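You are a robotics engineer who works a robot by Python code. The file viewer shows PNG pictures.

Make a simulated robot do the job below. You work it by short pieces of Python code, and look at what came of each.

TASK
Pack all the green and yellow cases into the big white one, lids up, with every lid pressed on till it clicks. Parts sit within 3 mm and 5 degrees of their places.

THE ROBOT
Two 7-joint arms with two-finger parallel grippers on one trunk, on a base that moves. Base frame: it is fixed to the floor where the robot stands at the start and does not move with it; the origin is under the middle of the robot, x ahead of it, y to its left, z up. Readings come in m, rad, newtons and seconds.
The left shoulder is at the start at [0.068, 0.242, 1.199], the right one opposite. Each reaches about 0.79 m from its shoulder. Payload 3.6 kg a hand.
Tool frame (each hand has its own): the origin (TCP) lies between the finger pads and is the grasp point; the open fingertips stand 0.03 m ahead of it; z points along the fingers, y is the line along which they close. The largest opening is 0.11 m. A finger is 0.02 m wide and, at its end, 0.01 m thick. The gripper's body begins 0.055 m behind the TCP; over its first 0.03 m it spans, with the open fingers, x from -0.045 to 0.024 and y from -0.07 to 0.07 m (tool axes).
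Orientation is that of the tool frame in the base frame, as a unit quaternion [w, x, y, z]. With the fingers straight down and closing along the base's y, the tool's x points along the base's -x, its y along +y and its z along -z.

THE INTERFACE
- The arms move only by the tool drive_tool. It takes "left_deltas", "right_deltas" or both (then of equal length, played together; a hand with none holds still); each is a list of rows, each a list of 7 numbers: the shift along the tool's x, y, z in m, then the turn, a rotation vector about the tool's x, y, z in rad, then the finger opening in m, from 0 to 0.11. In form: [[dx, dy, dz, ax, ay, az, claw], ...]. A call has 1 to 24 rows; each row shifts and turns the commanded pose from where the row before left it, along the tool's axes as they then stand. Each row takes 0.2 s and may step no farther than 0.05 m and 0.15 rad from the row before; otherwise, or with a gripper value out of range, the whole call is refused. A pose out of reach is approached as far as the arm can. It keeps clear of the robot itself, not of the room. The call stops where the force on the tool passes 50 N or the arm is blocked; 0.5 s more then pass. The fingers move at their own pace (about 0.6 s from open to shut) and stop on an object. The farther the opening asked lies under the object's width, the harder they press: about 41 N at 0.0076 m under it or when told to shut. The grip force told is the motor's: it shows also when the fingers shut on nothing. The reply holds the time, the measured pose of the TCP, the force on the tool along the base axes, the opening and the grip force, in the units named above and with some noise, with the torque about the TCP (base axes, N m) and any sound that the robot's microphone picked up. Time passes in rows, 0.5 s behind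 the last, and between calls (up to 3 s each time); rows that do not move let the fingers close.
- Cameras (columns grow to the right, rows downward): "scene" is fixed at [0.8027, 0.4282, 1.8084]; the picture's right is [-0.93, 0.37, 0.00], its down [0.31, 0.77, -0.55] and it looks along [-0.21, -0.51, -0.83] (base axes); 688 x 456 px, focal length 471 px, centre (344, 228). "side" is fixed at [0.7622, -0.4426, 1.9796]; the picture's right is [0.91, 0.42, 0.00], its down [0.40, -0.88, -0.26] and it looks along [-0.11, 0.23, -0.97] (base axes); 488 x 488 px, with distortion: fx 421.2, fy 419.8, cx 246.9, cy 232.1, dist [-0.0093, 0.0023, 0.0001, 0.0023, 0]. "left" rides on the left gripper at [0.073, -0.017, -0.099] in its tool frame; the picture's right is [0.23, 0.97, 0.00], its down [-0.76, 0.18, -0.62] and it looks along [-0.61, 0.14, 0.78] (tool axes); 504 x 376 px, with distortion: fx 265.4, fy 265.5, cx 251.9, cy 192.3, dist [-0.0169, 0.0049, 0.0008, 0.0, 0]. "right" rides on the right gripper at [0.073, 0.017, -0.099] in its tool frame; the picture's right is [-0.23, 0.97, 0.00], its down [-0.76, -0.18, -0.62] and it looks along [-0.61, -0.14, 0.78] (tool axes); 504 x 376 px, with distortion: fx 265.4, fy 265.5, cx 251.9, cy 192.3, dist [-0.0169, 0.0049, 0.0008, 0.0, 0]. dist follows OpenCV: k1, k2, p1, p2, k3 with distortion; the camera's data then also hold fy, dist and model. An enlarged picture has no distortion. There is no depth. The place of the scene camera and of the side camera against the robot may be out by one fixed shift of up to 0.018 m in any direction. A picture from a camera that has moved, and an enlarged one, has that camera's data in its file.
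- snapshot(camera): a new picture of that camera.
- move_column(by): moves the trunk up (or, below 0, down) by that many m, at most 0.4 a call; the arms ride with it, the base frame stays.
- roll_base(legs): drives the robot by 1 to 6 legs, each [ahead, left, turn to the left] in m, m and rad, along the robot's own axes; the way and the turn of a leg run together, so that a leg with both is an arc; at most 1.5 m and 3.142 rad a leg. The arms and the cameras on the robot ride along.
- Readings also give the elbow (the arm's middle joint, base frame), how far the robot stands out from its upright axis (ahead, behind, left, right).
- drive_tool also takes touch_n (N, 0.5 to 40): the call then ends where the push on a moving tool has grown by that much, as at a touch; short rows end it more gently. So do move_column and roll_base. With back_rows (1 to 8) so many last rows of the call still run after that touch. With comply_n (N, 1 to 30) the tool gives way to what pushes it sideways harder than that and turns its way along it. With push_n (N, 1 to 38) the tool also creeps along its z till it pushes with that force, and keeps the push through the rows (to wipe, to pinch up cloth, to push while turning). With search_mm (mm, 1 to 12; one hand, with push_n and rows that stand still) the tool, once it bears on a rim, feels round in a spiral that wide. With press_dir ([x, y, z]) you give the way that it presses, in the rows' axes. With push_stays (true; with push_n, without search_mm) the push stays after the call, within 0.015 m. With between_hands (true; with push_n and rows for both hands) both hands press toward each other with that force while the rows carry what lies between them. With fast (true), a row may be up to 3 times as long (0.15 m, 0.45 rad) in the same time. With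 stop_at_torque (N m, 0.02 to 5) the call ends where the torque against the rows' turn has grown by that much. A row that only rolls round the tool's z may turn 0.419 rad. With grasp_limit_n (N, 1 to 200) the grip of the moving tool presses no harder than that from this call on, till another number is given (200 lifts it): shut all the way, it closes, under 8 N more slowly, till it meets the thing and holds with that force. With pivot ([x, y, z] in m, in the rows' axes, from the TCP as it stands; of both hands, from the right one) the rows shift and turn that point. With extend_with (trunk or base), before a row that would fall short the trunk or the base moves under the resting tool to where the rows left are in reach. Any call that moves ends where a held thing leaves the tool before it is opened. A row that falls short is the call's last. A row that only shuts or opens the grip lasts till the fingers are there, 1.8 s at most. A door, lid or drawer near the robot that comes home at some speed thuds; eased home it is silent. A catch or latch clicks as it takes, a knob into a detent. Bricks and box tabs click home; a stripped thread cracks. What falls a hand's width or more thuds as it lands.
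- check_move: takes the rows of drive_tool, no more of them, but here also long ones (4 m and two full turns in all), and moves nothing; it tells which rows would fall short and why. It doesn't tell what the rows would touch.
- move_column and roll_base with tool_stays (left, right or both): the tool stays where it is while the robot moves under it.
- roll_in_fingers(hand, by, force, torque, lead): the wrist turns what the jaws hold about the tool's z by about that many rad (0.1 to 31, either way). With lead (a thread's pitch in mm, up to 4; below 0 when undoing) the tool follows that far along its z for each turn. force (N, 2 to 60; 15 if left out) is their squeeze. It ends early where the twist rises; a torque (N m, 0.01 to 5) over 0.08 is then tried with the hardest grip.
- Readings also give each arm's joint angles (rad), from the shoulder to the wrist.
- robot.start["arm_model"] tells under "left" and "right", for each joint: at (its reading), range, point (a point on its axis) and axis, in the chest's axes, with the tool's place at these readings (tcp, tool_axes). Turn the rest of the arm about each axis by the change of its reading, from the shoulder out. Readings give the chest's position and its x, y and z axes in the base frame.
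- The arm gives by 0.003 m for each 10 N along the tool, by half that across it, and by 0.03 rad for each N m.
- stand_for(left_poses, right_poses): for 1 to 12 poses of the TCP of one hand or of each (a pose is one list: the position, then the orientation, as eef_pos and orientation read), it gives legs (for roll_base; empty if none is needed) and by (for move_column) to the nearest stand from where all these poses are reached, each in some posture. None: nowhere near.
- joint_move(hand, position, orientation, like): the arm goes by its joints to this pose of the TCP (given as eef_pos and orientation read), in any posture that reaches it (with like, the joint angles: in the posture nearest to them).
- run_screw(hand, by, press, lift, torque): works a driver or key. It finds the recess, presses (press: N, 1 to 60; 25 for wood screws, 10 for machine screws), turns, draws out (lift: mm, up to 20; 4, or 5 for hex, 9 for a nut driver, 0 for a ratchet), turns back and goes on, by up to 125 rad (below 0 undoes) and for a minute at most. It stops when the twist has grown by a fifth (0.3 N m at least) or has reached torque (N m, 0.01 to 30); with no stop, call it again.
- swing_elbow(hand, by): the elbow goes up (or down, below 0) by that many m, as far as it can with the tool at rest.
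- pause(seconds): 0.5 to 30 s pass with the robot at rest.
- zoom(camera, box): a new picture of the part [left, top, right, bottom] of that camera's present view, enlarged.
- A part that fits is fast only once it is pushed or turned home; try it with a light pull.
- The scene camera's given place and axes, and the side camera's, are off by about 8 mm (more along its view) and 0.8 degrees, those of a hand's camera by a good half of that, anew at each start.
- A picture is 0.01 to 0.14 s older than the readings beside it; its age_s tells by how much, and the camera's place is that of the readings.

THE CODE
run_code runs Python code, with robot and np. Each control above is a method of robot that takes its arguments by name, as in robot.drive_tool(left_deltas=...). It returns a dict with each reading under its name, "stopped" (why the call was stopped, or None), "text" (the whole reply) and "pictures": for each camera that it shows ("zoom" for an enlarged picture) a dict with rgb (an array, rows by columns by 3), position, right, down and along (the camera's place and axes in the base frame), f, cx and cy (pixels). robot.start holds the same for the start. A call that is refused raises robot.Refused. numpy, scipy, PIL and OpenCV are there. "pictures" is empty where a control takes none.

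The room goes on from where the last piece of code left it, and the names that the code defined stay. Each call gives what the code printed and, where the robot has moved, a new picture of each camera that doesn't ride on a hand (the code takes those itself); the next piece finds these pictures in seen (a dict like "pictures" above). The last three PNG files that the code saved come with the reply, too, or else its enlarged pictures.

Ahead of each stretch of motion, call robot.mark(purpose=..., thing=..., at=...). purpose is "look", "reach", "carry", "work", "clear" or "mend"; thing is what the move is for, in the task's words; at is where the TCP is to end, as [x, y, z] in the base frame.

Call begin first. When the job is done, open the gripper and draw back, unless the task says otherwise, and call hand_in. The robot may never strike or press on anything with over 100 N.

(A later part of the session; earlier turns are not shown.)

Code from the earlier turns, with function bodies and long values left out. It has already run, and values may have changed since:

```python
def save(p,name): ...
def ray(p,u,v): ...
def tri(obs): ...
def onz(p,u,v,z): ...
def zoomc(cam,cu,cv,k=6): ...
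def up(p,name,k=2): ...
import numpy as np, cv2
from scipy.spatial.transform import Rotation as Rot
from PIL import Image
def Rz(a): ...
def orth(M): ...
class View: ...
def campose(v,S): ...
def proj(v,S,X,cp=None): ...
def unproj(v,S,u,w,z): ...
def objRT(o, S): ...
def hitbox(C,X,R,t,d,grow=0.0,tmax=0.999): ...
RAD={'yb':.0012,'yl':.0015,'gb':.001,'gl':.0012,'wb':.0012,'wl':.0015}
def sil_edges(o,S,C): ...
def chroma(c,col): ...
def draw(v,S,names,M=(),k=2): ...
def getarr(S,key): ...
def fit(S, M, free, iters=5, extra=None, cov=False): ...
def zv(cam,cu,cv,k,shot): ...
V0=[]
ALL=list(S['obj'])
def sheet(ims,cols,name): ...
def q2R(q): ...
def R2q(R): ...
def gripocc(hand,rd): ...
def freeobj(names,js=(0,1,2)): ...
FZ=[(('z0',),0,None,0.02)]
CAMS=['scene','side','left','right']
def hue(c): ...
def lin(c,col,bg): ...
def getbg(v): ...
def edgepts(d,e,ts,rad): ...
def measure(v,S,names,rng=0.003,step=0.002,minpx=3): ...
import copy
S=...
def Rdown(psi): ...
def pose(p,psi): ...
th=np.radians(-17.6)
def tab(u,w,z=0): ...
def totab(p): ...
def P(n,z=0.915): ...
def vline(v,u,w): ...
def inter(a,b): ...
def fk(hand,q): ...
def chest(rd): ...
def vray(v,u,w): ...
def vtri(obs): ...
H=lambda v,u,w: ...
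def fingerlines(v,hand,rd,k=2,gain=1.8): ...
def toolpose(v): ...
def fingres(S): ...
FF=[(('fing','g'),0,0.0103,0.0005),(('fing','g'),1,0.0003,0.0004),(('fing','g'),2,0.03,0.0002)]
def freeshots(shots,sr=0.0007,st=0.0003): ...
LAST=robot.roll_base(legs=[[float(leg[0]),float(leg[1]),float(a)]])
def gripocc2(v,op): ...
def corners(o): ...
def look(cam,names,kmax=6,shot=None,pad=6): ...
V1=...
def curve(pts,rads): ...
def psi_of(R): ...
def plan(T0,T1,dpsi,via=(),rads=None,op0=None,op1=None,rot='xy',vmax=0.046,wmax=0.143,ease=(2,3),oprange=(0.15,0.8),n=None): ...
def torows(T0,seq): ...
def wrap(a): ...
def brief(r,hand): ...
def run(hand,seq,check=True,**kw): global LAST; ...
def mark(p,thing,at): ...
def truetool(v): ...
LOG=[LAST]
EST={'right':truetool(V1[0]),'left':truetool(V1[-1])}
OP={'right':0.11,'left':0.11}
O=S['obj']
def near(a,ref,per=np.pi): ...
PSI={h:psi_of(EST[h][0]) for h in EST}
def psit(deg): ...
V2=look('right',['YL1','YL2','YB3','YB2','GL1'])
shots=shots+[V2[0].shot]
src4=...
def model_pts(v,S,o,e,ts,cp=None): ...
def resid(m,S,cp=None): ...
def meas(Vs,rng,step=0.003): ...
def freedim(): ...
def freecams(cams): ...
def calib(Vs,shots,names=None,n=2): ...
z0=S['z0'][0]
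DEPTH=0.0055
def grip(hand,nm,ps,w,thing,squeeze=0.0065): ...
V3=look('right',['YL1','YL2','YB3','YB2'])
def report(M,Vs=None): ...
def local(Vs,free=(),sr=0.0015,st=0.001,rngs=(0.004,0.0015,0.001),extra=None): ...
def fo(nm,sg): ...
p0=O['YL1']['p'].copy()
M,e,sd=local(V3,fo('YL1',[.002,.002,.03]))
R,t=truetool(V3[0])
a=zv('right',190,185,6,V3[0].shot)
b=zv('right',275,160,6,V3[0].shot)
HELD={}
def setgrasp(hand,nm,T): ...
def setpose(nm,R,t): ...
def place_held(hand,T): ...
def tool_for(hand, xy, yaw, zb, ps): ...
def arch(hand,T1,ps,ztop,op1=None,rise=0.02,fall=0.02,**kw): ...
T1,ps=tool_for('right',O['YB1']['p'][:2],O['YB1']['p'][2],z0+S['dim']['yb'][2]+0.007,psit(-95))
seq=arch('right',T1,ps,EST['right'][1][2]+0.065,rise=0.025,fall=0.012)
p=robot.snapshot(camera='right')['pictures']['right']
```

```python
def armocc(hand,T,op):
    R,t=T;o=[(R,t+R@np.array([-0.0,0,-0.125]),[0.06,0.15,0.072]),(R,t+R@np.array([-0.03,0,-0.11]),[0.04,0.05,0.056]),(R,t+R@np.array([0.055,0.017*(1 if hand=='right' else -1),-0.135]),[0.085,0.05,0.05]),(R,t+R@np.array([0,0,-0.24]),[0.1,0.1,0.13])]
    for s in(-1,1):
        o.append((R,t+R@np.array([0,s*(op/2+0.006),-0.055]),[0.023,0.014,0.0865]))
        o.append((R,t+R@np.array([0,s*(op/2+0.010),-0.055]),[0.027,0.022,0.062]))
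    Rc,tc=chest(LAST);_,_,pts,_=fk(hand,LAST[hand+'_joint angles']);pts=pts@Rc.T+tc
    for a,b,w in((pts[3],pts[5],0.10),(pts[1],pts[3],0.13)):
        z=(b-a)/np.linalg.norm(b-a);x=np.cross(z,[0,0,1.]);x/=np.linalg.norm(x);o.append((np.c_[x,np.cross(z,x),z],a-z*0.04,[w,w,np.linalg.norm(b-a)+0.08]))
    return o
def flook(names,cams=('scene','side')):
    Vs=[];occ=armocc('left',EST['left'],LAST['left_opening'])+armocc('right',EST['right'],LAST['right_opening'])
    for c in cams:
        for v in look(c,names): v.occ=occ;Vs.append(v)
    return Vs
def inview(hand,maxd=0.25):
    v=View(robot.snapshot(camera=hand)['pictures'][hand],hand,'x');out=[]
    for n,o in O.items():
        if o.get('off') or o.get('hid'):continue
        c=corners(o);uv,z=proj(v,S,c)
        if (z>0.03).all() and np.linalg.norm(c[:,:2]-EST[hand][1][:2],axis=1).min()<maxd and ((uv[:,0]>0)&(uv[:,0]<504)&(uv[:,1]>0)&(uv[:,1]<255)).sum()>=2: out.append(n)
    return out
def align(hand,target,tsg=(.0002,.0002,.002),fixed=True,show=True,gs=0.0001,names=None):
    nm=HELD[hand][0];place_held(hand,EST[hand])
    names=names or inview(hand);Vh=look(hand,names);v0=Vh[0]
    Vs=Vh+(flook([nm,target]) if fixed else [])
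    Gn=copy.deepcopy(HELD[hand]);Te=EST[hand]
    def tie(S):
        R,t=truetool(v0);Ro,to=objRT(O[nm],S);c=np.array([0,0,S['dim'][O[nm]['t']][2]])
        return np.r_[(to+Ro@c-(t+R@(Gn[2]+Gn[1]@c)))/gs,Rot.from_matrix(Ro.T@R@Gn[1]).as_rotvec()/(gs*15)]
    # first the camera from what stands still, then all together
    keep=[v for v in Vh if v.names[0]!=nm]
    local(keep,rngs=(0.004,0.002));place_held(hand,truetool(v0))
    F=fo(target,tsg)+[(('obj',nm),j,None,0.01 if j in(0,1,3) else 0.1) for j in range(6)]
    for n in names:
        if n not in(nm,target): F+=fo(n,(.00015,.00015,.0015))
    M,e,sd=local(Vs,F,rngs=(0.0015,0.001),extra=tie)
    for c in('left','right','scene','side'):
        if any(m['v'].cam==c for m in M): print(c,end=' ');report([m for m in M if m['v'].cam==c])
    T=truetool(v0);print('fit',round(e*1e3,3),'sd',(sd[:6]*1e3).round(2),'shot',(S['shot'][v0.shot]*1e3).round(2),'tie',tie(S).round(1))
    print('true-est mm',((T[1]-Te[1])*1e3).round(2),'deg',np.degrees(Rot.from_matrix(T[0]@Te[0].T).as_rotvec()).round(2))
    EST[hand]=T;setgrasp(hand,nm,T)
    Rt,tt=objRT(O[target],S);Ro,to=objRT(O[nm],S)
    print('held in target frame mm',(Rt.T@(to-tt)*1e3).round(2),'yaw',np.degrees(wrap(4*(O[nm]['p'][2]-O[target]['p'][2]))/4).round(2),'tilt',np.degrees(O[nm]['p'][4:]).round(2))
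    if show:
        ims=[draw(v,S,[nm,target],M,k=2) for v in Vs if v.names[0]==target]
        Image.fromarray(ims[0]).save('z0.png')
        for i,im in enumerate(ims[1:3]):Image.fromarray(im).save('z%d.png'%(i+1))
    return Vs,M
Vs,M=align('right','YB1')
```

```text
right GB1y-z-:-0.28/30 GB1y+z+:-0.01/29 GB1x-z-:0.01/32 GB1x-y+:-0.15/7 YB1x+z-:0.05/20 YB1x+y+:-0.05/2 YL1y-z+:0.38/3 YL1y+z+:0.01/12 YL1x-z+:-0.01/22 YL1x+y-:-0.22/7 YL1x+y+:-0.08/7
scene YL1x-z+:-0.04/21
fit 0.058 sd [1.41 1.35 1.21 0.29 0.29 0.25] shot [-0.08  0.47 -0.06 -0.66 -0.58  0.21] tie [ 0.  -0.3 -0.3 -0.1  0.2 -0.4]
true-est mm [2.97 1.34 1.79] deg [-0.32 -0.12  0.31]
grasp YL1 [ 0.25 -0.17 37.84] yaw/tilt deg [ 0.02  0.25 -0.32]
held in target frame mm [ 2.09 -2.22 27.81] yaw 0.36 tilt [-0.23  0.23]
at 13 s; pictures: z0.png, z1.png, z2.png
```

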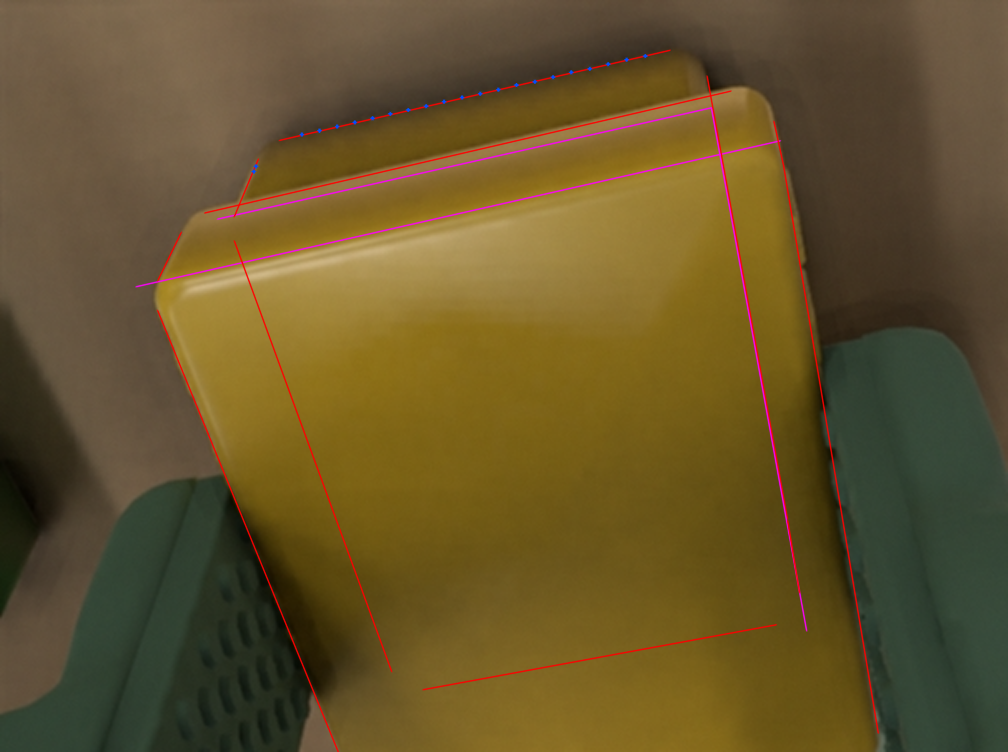

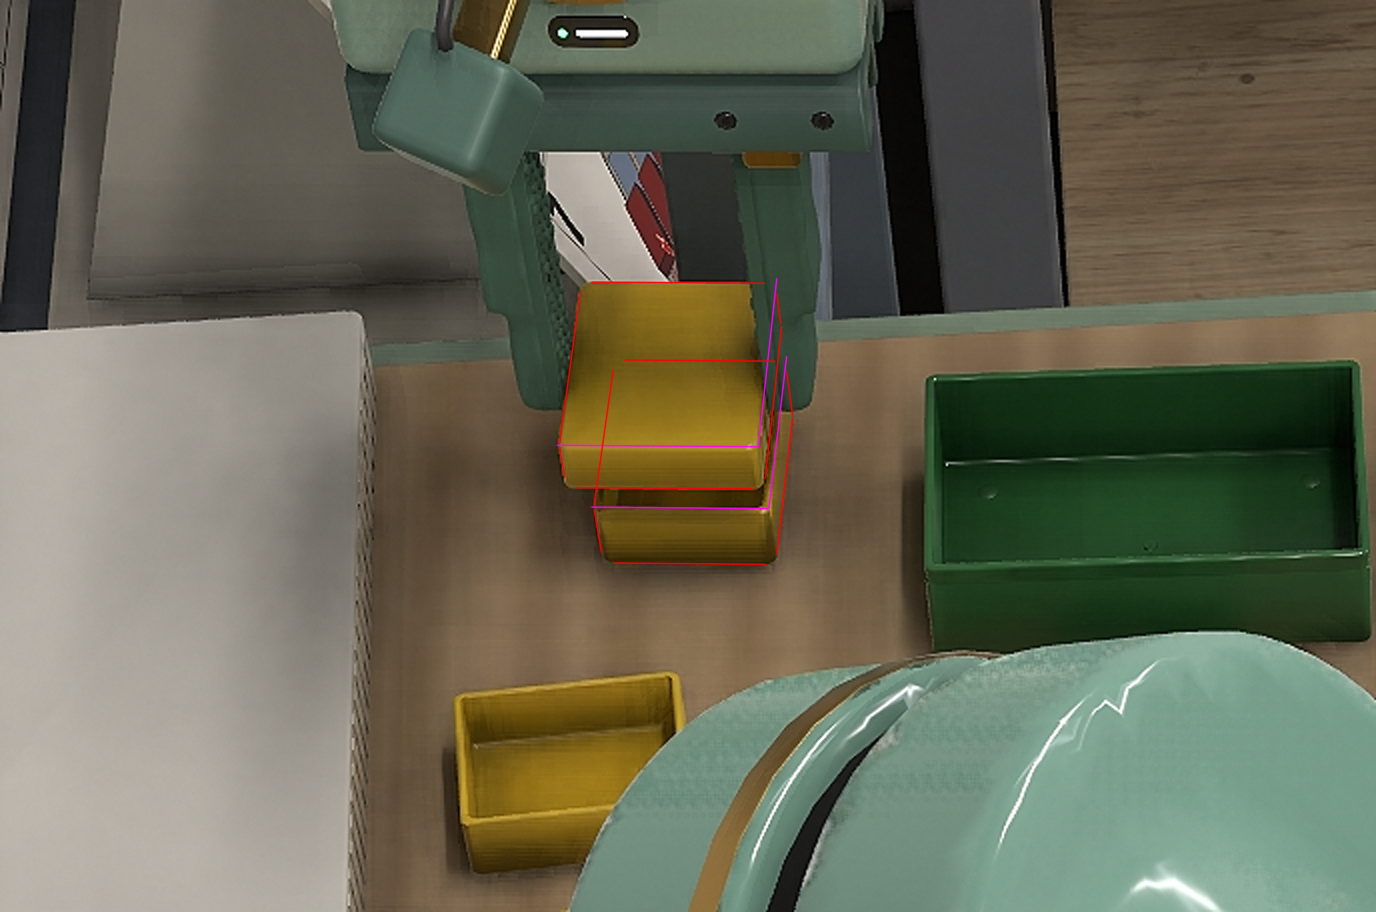

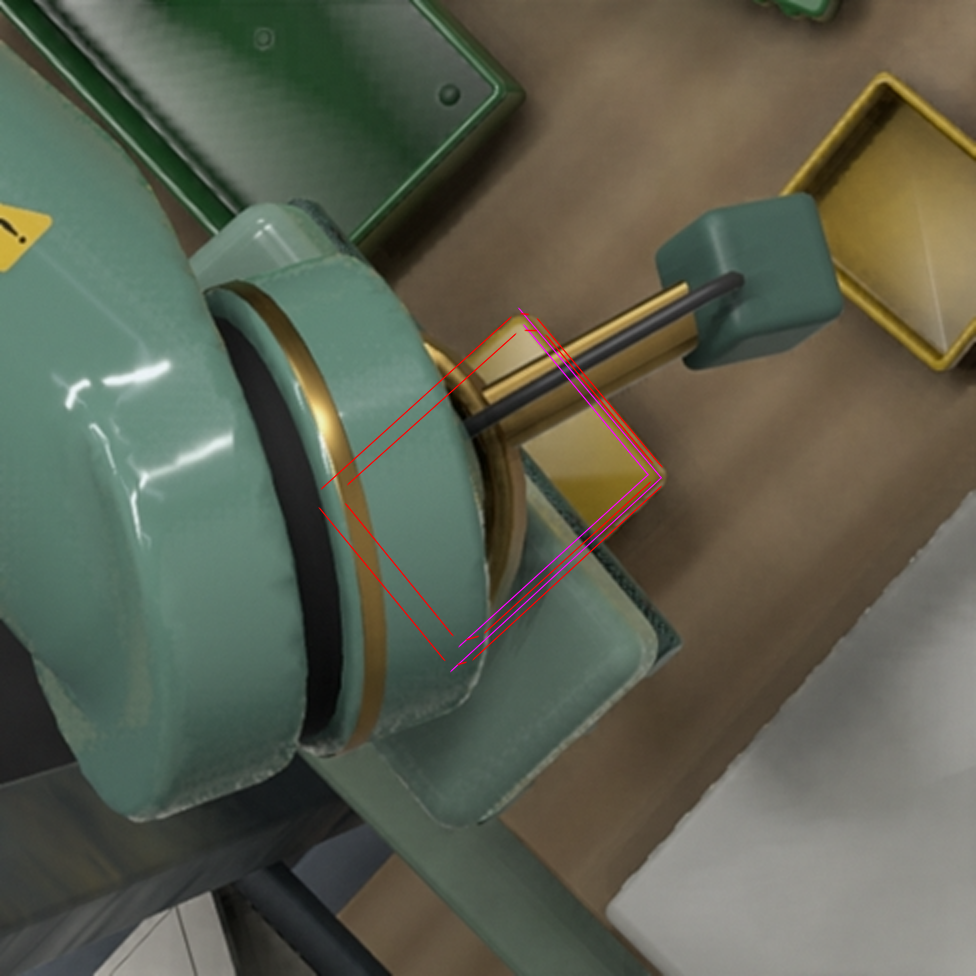

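```python
src5=r'''
def run(hand,seq,check=True,**kw):
    # seq is planned from EST; the same world steps are given in the commanded frame
    global LAST
    for i in range(0,len(seq),24):
        part=seq[i:i+24];Re,te=EST[hand];Rc,tc=CMD[hand];A=Re.T@Rc
        cp=[(R@A,t-te+tc,op) for R,t,op in part];rows=torows(CMD[hand],cp)
        if check:
            c=robot.check_move(**{hand+'_deltas':rows})['text']
            if 'every row is in reach' not in c: raise RuntimeError(c)
        r=robot.drive_tool(**{hand+'_deltas':rows},**kw);LAST=r;LOG.append(r)
        EST[hand]=(part[-1][0],part[-1][1]);CMD[hand]=(cp[-1][0],cp[-1][1]);OP[hand]=part[-1][2]
        brief(r,hand)
        if r['stopped'] or 'push_n' in kw:
            EST[hand]=(EST[hand][0],np.array(r[hand+'_eef_pos']));CMD[hand]=(CMD[hand][0],EST[hand][1].copy())
        if r['stopped']:break
    return r
def nudge(hand,g=0.35):
    Re,te=EST[hand];Rc,tc=CMD[hand];rv=Rot.from_matrix(Re@Rc.T).as_rotvec()
    print('true-cmd mm',((te-tc)*1e3).round(2),'deg',np.degrees(rv).round(2))
    CMD[hand]=(Rot.from_rotvec(rv*g).as_matrix()@Rc,tc+(te-tc)*g)
def far(hand): EST[hand]=CMD[hand]
def brief(r,hand):
    R=q2R(r[hand+'_orientation']);e=np.array(r[hand+'_eef_pos'])-EST[hand][1];re=Rot.from_matrix(R@EST[hand][0].T).as_rotvec()
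    print('t',r['t'],hand,'pos',r[hand+'_eef_pos'],'read-est mm',(e*1e3).round(1),'deg',np.degrees(re).round(2),'F',r.get(hand+'_mean force',r[hand+'_contact_force']),'T',r[hand+'_wrist_torque'],'open',r[hand+'_opening'],'grip',r[hand+'_finger_force'])
    print('   q',r[hand+'_joint angles'],'elbow(tab)',totab(r[hand+'_elbow']).round(3),'chest',r['chest position'],'stopped',r['stopped'])
    known={'stopped','text','t','trunk travel left (down, up)','robot x, y, heading','stands out','chest position','chest axes','pictures'}
    for k in r:
        if 'joints allow' in k: continue
        if k not in known and not(k.split('_')[0] in('left','right') and k.split('_',1)[-1] in('eef_pos','orientation','contact_force','wrist_torque','opening','finger_force','joint angles','elbow','mean force')): print('   >>',k,':',r[k])
'''
open('mot2.py','w').write(src5);exec(src5)
CMD=dict(EST)
def short(hand,T1,op1=None,lead=0.6,n=3,hold=0):
    # sideways first, then mostly along z, in a few even rows
    R0,t0=EST[hand];R1,t1=T1;rv=Rot.from_matrix(R0.T@R1).as_rotvec();seq=[]
    for i in range(1,n+1):
        s=i/n;a=min(1,s/lead);b=s*s*(3-2*s) if n>2 else s
        seq.append((R0@Rot.from_rotvec(rv*a).as_matrix(),np.r_[t0[:2]+(t1[:2]-t0[:2])*a,t0[2]+(t1[2]-t0[2])*b],OP[hand] if op1 is None else op1))
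    return seq+[seq[-1]]*hold
T1,ps=tool_for('right',O['YB1']['p'][:2],O['YB1']['p'][2],z0+S['dim']['yb'][2]+0.002,PSI['right'])
mark('carry','yellow lid',T1[1]);run('right',short('right',T1));PSI['right']=ps
Vs,M=align('right','YB1',fixed=True);nudge('right')
```

```text
t 14.3 right pos [0.5928, -0.5688, 0.9282] read-est mm [ 1.2 -1.5 -1.6] deg [ 0.32 -0.16 -0.33] F [1.2, 0.4, 0.6] T [0.02, -0.01, -0.01] open 0.0449 grip 25.2
   q [1.555, 1.372, -1.646, 1.368, -2.025, 1.613, -1.974] elbow(tab) [ 0.455 -0.331  1.183] chest [0.4054, 0.0954, 1.2008] stopped None
right GB1y-z-:-0.04/29 GB1y+z+:-0.00/29 GB1x-z-:0.03/32 GB1x-y+:-0.16/7 YB1x+z-:0.01/20 YB1x+y+:-0.01/2 YL1y+z+:0.02/13 YL1x-z+:-0.01/22 YL1x+y+:-0.05/7
scene YL1x-z+:-0.02/19
fit 0.049 sd [1.39 1.36 1.19 0.27 0.28 0.24] shot [ 0.13 -0.1   0.54  0.89 -0.25 -0.4 ] tie [-0.  -0.2 -0.1  0.   0.2 -0.3]
true-est mm [ 0.11 -0.86 -0.58] deg [ 0.26 -0.19 -0.16]
grasp YL1 [ 0.23 -0.16 37.85] yaw/tilt deg [-0.    0.23 -0.32]
held in target frame mm [-0.56 -0.45 20.45] yaw -0.12 tilt [-0.07 -0.33]
true-cmd mm [ 0.11 -0.86 -0.58] deg [ 0.26 -0.19 -0.16]
at 14 s; pictures: scene, side, z0.png, z1.png, z2.png
```

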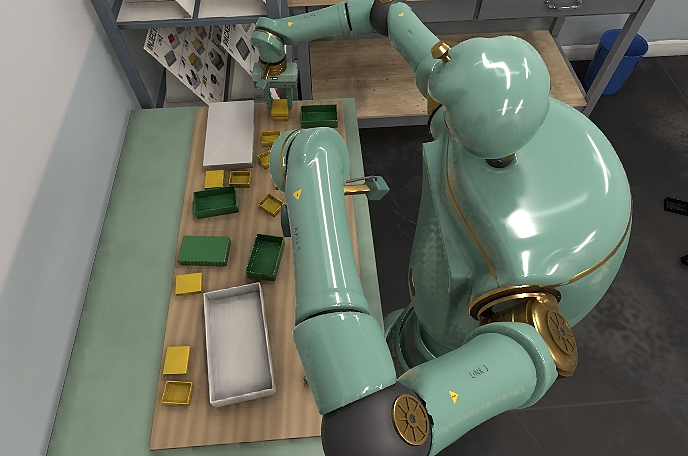

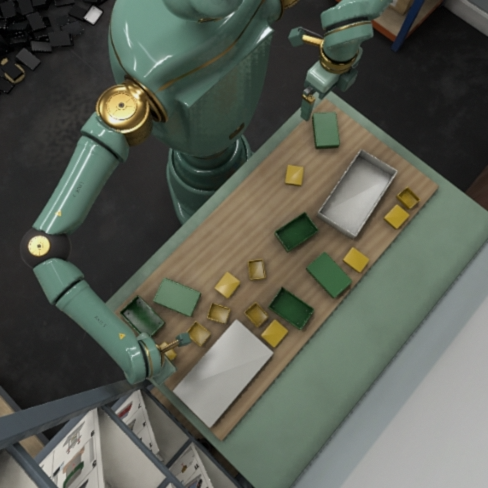

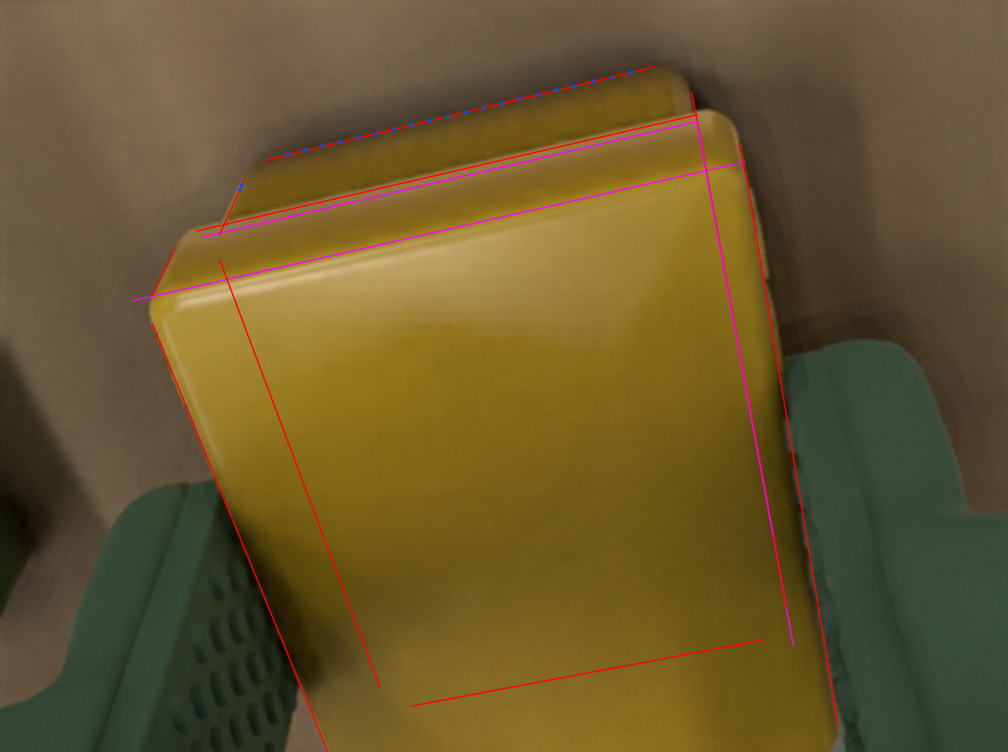

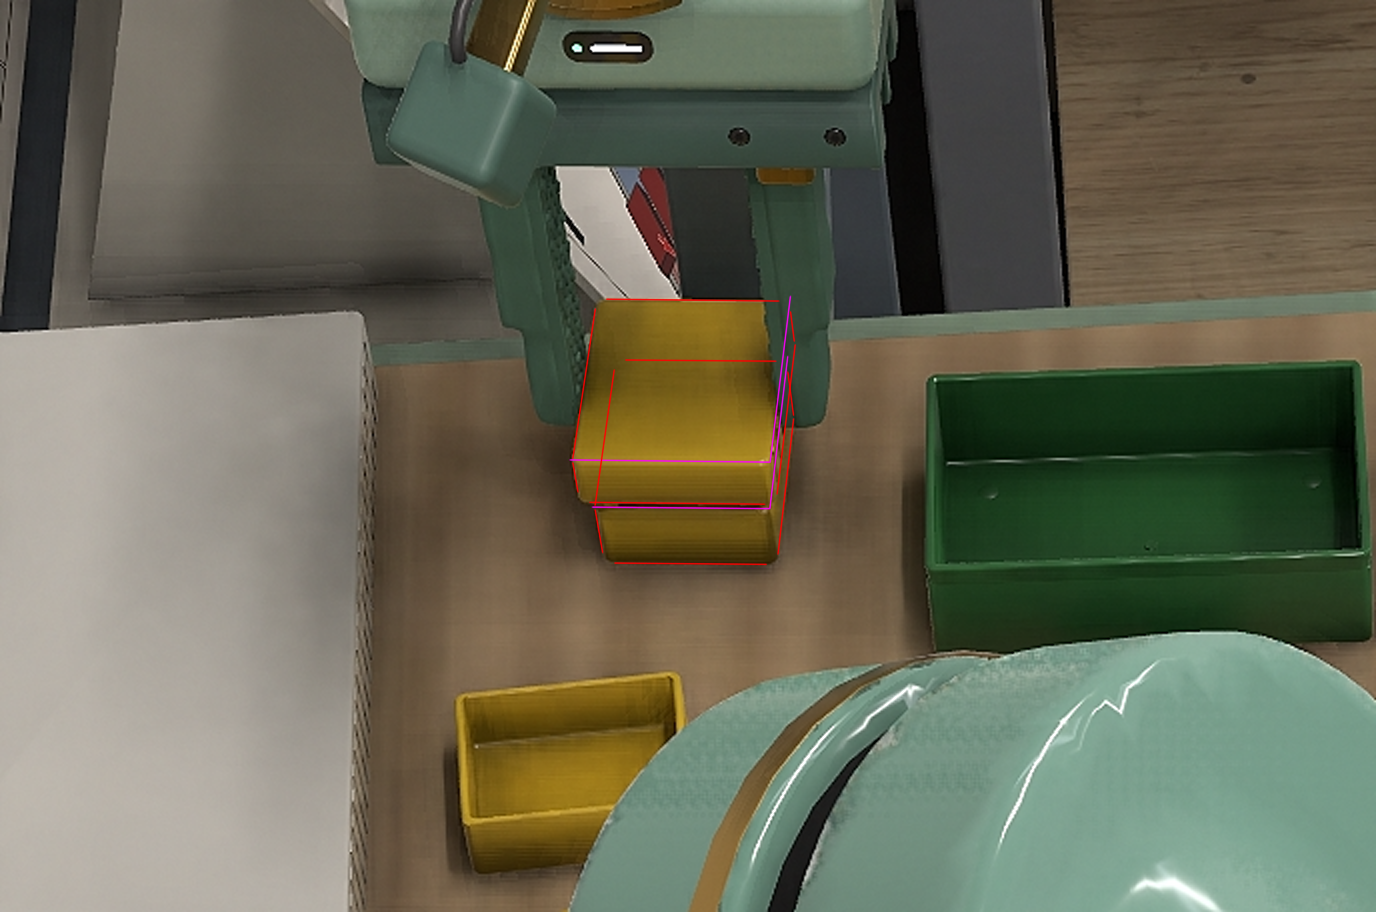

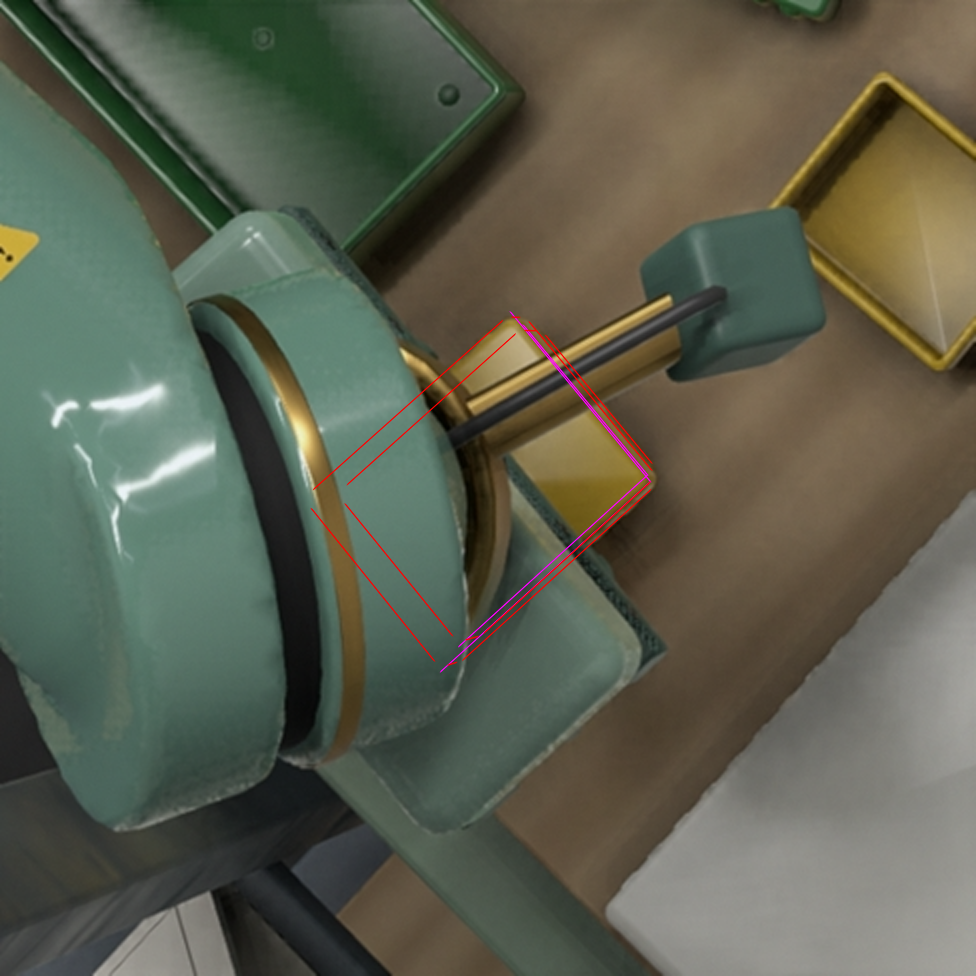

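```python
T1,ps=tool_for('right',O['YB1']['p'][:2],O['YB1']['p'][2],z0+0.004,PSI['right'])
T1=(EST['right'][0],T1[1]*[0,0,1]+np.r_[EST['right'][1][:2]+0.8*(O['YB1']['p'][:2]-O['YL1']['p'][:2]),0])
mark('work','yellow lid',T1[1]);r=run('right',short('right',T1,n=6,lead=0.16),touch_n=6);print(r['text'])
Vs,M=align('right','YB1',tsg=(.001,.001,.02),fixed=True)
```

```text
t 16.1 right pos [0.5904, -0.5684, 0.9142] read-est mm [-1.2 -0.8  1.4] deg [-0.04 -0.04 -0.17] F [0.8, 0.1, 1.5] T [-0.07, 0.03, 0.0] open 0.0449 grip 25.2
   q [1.518, 1.365, -1.648, 1.361, -2.005, 1.562, -1.955] elbow(tab) [ 0.453 -0.329  1.179] chest [0.4053, 0.0957, 1.2008] stopped stopped in row 6 (right hand): the force on the tool changed by as much as was asked; the commanded pose now lies on the row's line, as far along as the tool got
   >> heard : snap
   >> stopped in row 6 (right hand) : the force on the tool changed by as much as was asked; the commanded pose now lies on the row's line, as far along as the tool got
t: 16.1
left_eef_pos: [0.7058, 0.0818, 1.2111]
left_orientation: [0.0, 0.16, 0.987, -0.001]
left_contact_force: [0.2, -0.2, -0.1]
left_wrist_torque: [0.0, 0.0, 0.02]
left_opening: 0.1099
left_finger_force: 0.0
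left_joint angles: [2.389, 0.506, -1.613, 2.002, 2.861, -1.934, 2.117]
left_elbow: [0.7529, 0.368, 1.3792]
right_eef_pos: [0.5904, -0.5684, 0.9142]
right_orientation: [-0.004, 0.836, 0.549, 0.003]
right_contact_force: [0.8, 0.1, 1.5]
right_wrist_torque: [-0.07, 0.03, 0.0]
right_opening: 0.0449
right_finger_force: 25.2
right_joint angles: [1.518, 1.365, -1.648, 1.361, -2.005, 1.562, -1.955]
right_elbow: [0.3322, -0.4502, 1.1786]
right joints allow a turn about the tool's z of: [4.887, -1.047]
trunk travel left (down, up): [-0.314, 0.449]
robot x, y, heading: [0.3588, 0.1126, -0.32]
stands out: [0.495, 0.318, 0.426, 0.629]
chest position: [0.4053, 0.0957, 1.2008]
chest axes: [[0.9394, -0.3151, -0.1352], [0.3181, 0.9481, 0.0], [0.1282, -0.043, 0.9908]]
heard: snap
stopped in row 6 (right hand): the force on the tool changed by as much as was asked; the commanded pose now lies on the row's line, as far along as the tool got
right GB1y-z-:0.03/24 GB1y+z+:0.01/27 GB1x-z-:0.01/32 YL1y+z+:0.05/12 YL1x-z+:-0.01/22 YL1x+y-:0.23/2 YL1x+y+:-0.05/7
fit 0.055 sd [1.46 1.43 1.39 0.3  0.3  0.3 ] shot [-0.03  0.27  0.39 -0.85 -0.29 -0.5 ] tie [ 0.  -0.3  0.3  0.1  0.2  0. ]
true-est mm [0.46 1.   1.12] deg [-0.19 -0.05 -0.01]
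grasp YL1 [ 0.21 -0.14 37.82] yaw/tilt deg [ 0.    0.21 -0.32]
held in target frame mm [-0.34  0.53  6.53] yaw -0.14 tilt [-0.2  -0.19]
at 16 s; pictures: scene, side, z0.png, z1.png, z2.png
```

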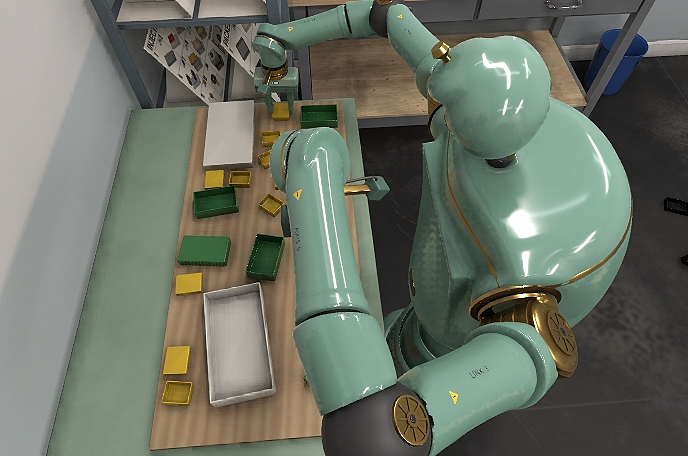

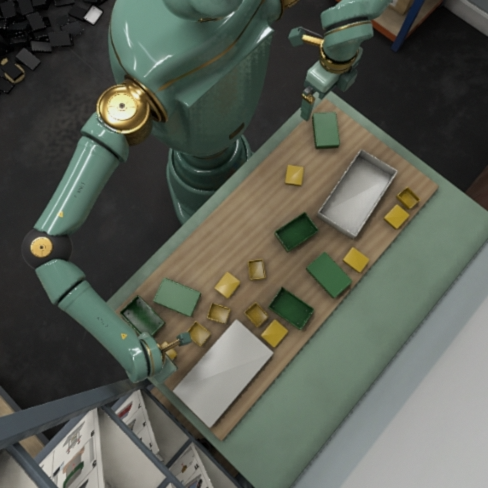

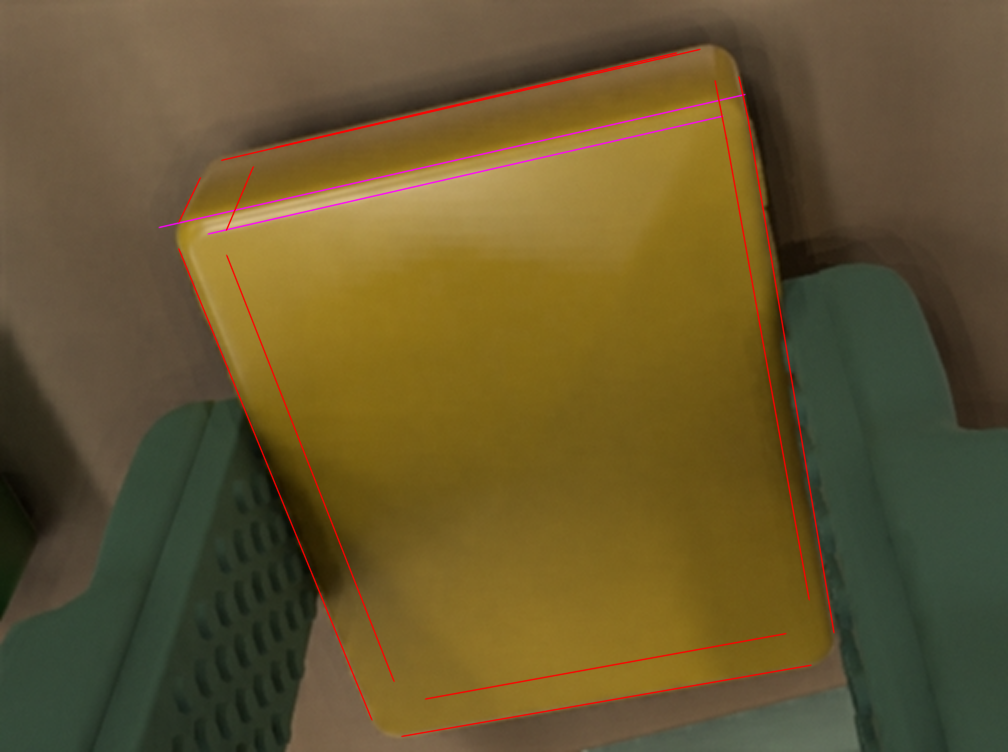

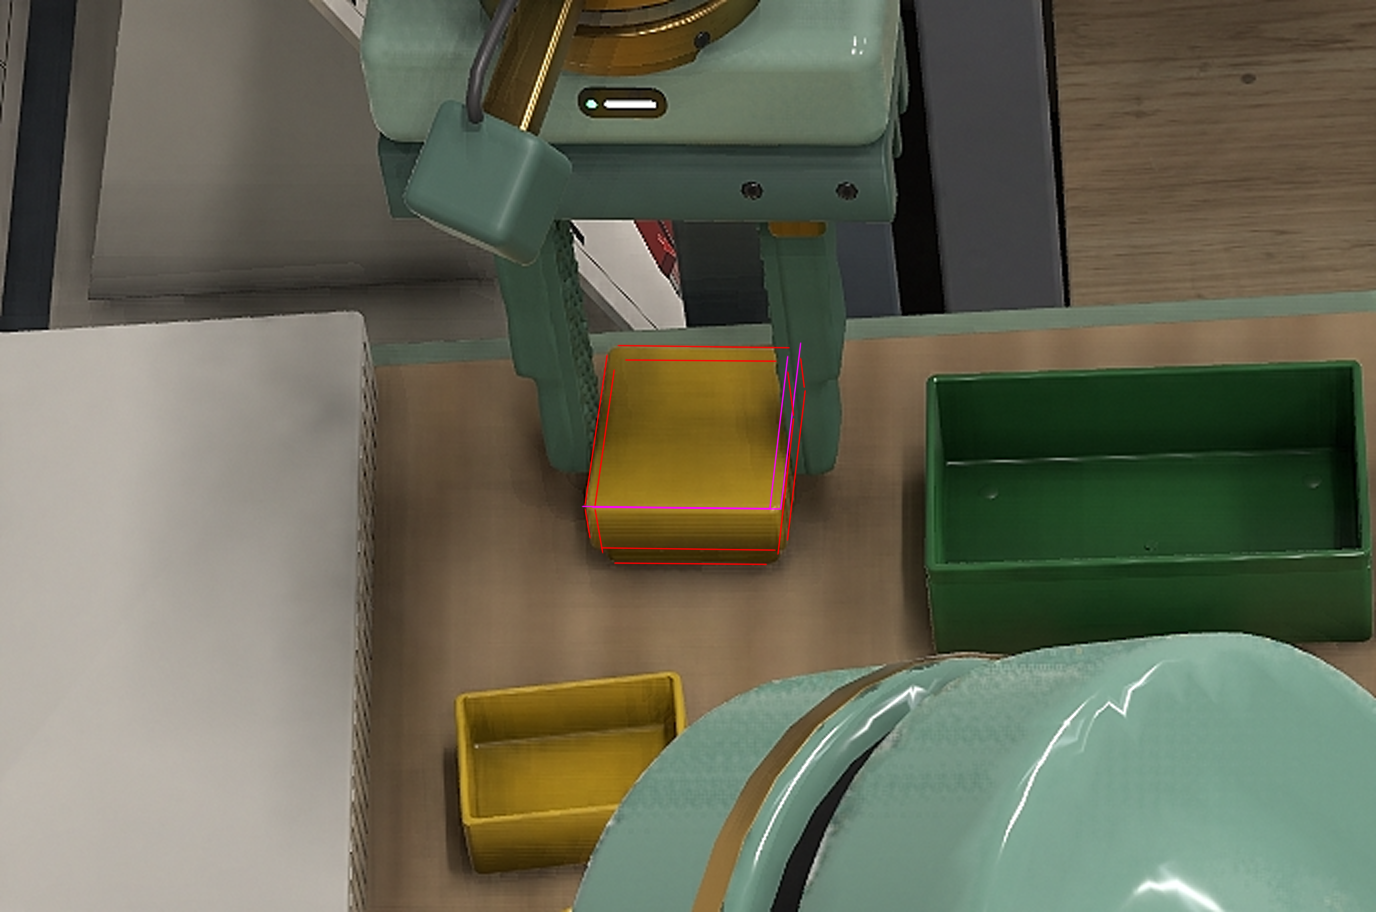

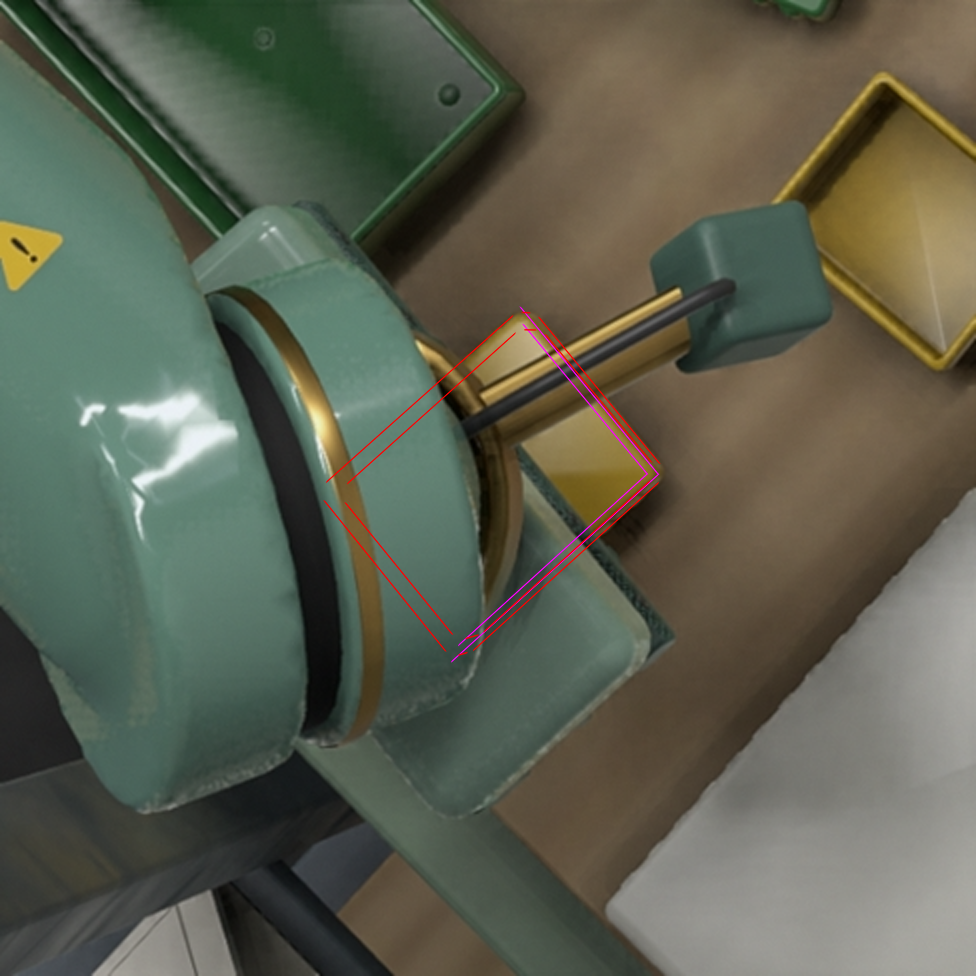

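```python
YOFF=0.0238
def slot(nm,off):
    p=O[nm]['p'];d=np.array([np.cos(p[2]),np.sin(p[2])])
    return p[:2]+d*off
def sgn_u(nm): return np.sign(np.cos(O[nm]['p'][2]-th))
O['YB1']['off']=True;O['YB1']['hid']=True
CMD['right']=(CMD['right'][0],EST['right'][1].copy());far('right')
xy=slot('GB1',YOFF*sgn_u('GB1'))
T1,ps=tool_for('right',xy,O['GB1']['p'][2]+np.pi/2,z0+0.0297+0.0065+0.004,PSI['right'])
seq=arch('right',T1,ps,T1[1][2]+0.018,rise=0.036,fall=0.003,vmax=0.035);print(len(seq))
mark('carry','yellow case',T1[1]);run('right',seq);PSI['right']=ps
Vs,M=align('right','GB1');nudge('right')
```

```text
7
t 18.0 right pos [0.5216, -0.5153, 0.9496] read-est mm [-1.1 -0.4  0.6] deg [-0.    0.12 -0.03] F [-0.1, -0.2, -0.1] T [0.0, -0.01, 0.0] open 0.0449 grip 25.5
   q [1.564, 1.655, -1.625, 1.801, -2.101, 1.658, -1.902] elbow(tab) [ 0.371 -0.34   1.198] chest [0.4053, 0.0956, 1.2009] stopped None
right GB1y-z-:0.03/40 GB1x-z+:0.05/15 GB1x+z+:-0.01/4 GB1x-y-:-0.23/14 GB1x+y-:0.09/14 GL1y-z+:0.27/5 GL1x-z+:0.01/16 YL1y+z+:0.05/7 YL1x-z+:0.01/22 YL1x+z-:0.17/5 YL1x+y+:-0.05/7
side GB1y-z-:-0.33/9 GB1x-z-:0.16/7
fit 0.058 sd [1.43 1.44 1.27 0.24 0.27 0.19] shot [-0.09 -0.08  0.41 -0.26  0.21 -0.07] tie [ 0.5  0.4 -0.1  0.1  0.1 -0. ]
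true-est mm [-2.14  0.74  0.99] deg [-0.17  0.19 -0.04]
grasp YL1 [ 0.26 -0.11 37.83] yaw/tilt deg [-0.    0.21 -0.34]
held in target frame mm [-21.37   0.12  41.18] yaw -0.0 tilt [0.11 0.22]
true-cmd mm [-2.14  0.74  0.99] deg [-0.17  0.19 -0.04]
at 18 s; pictures: scene, side, z0.png, z1.png, z2.png
```

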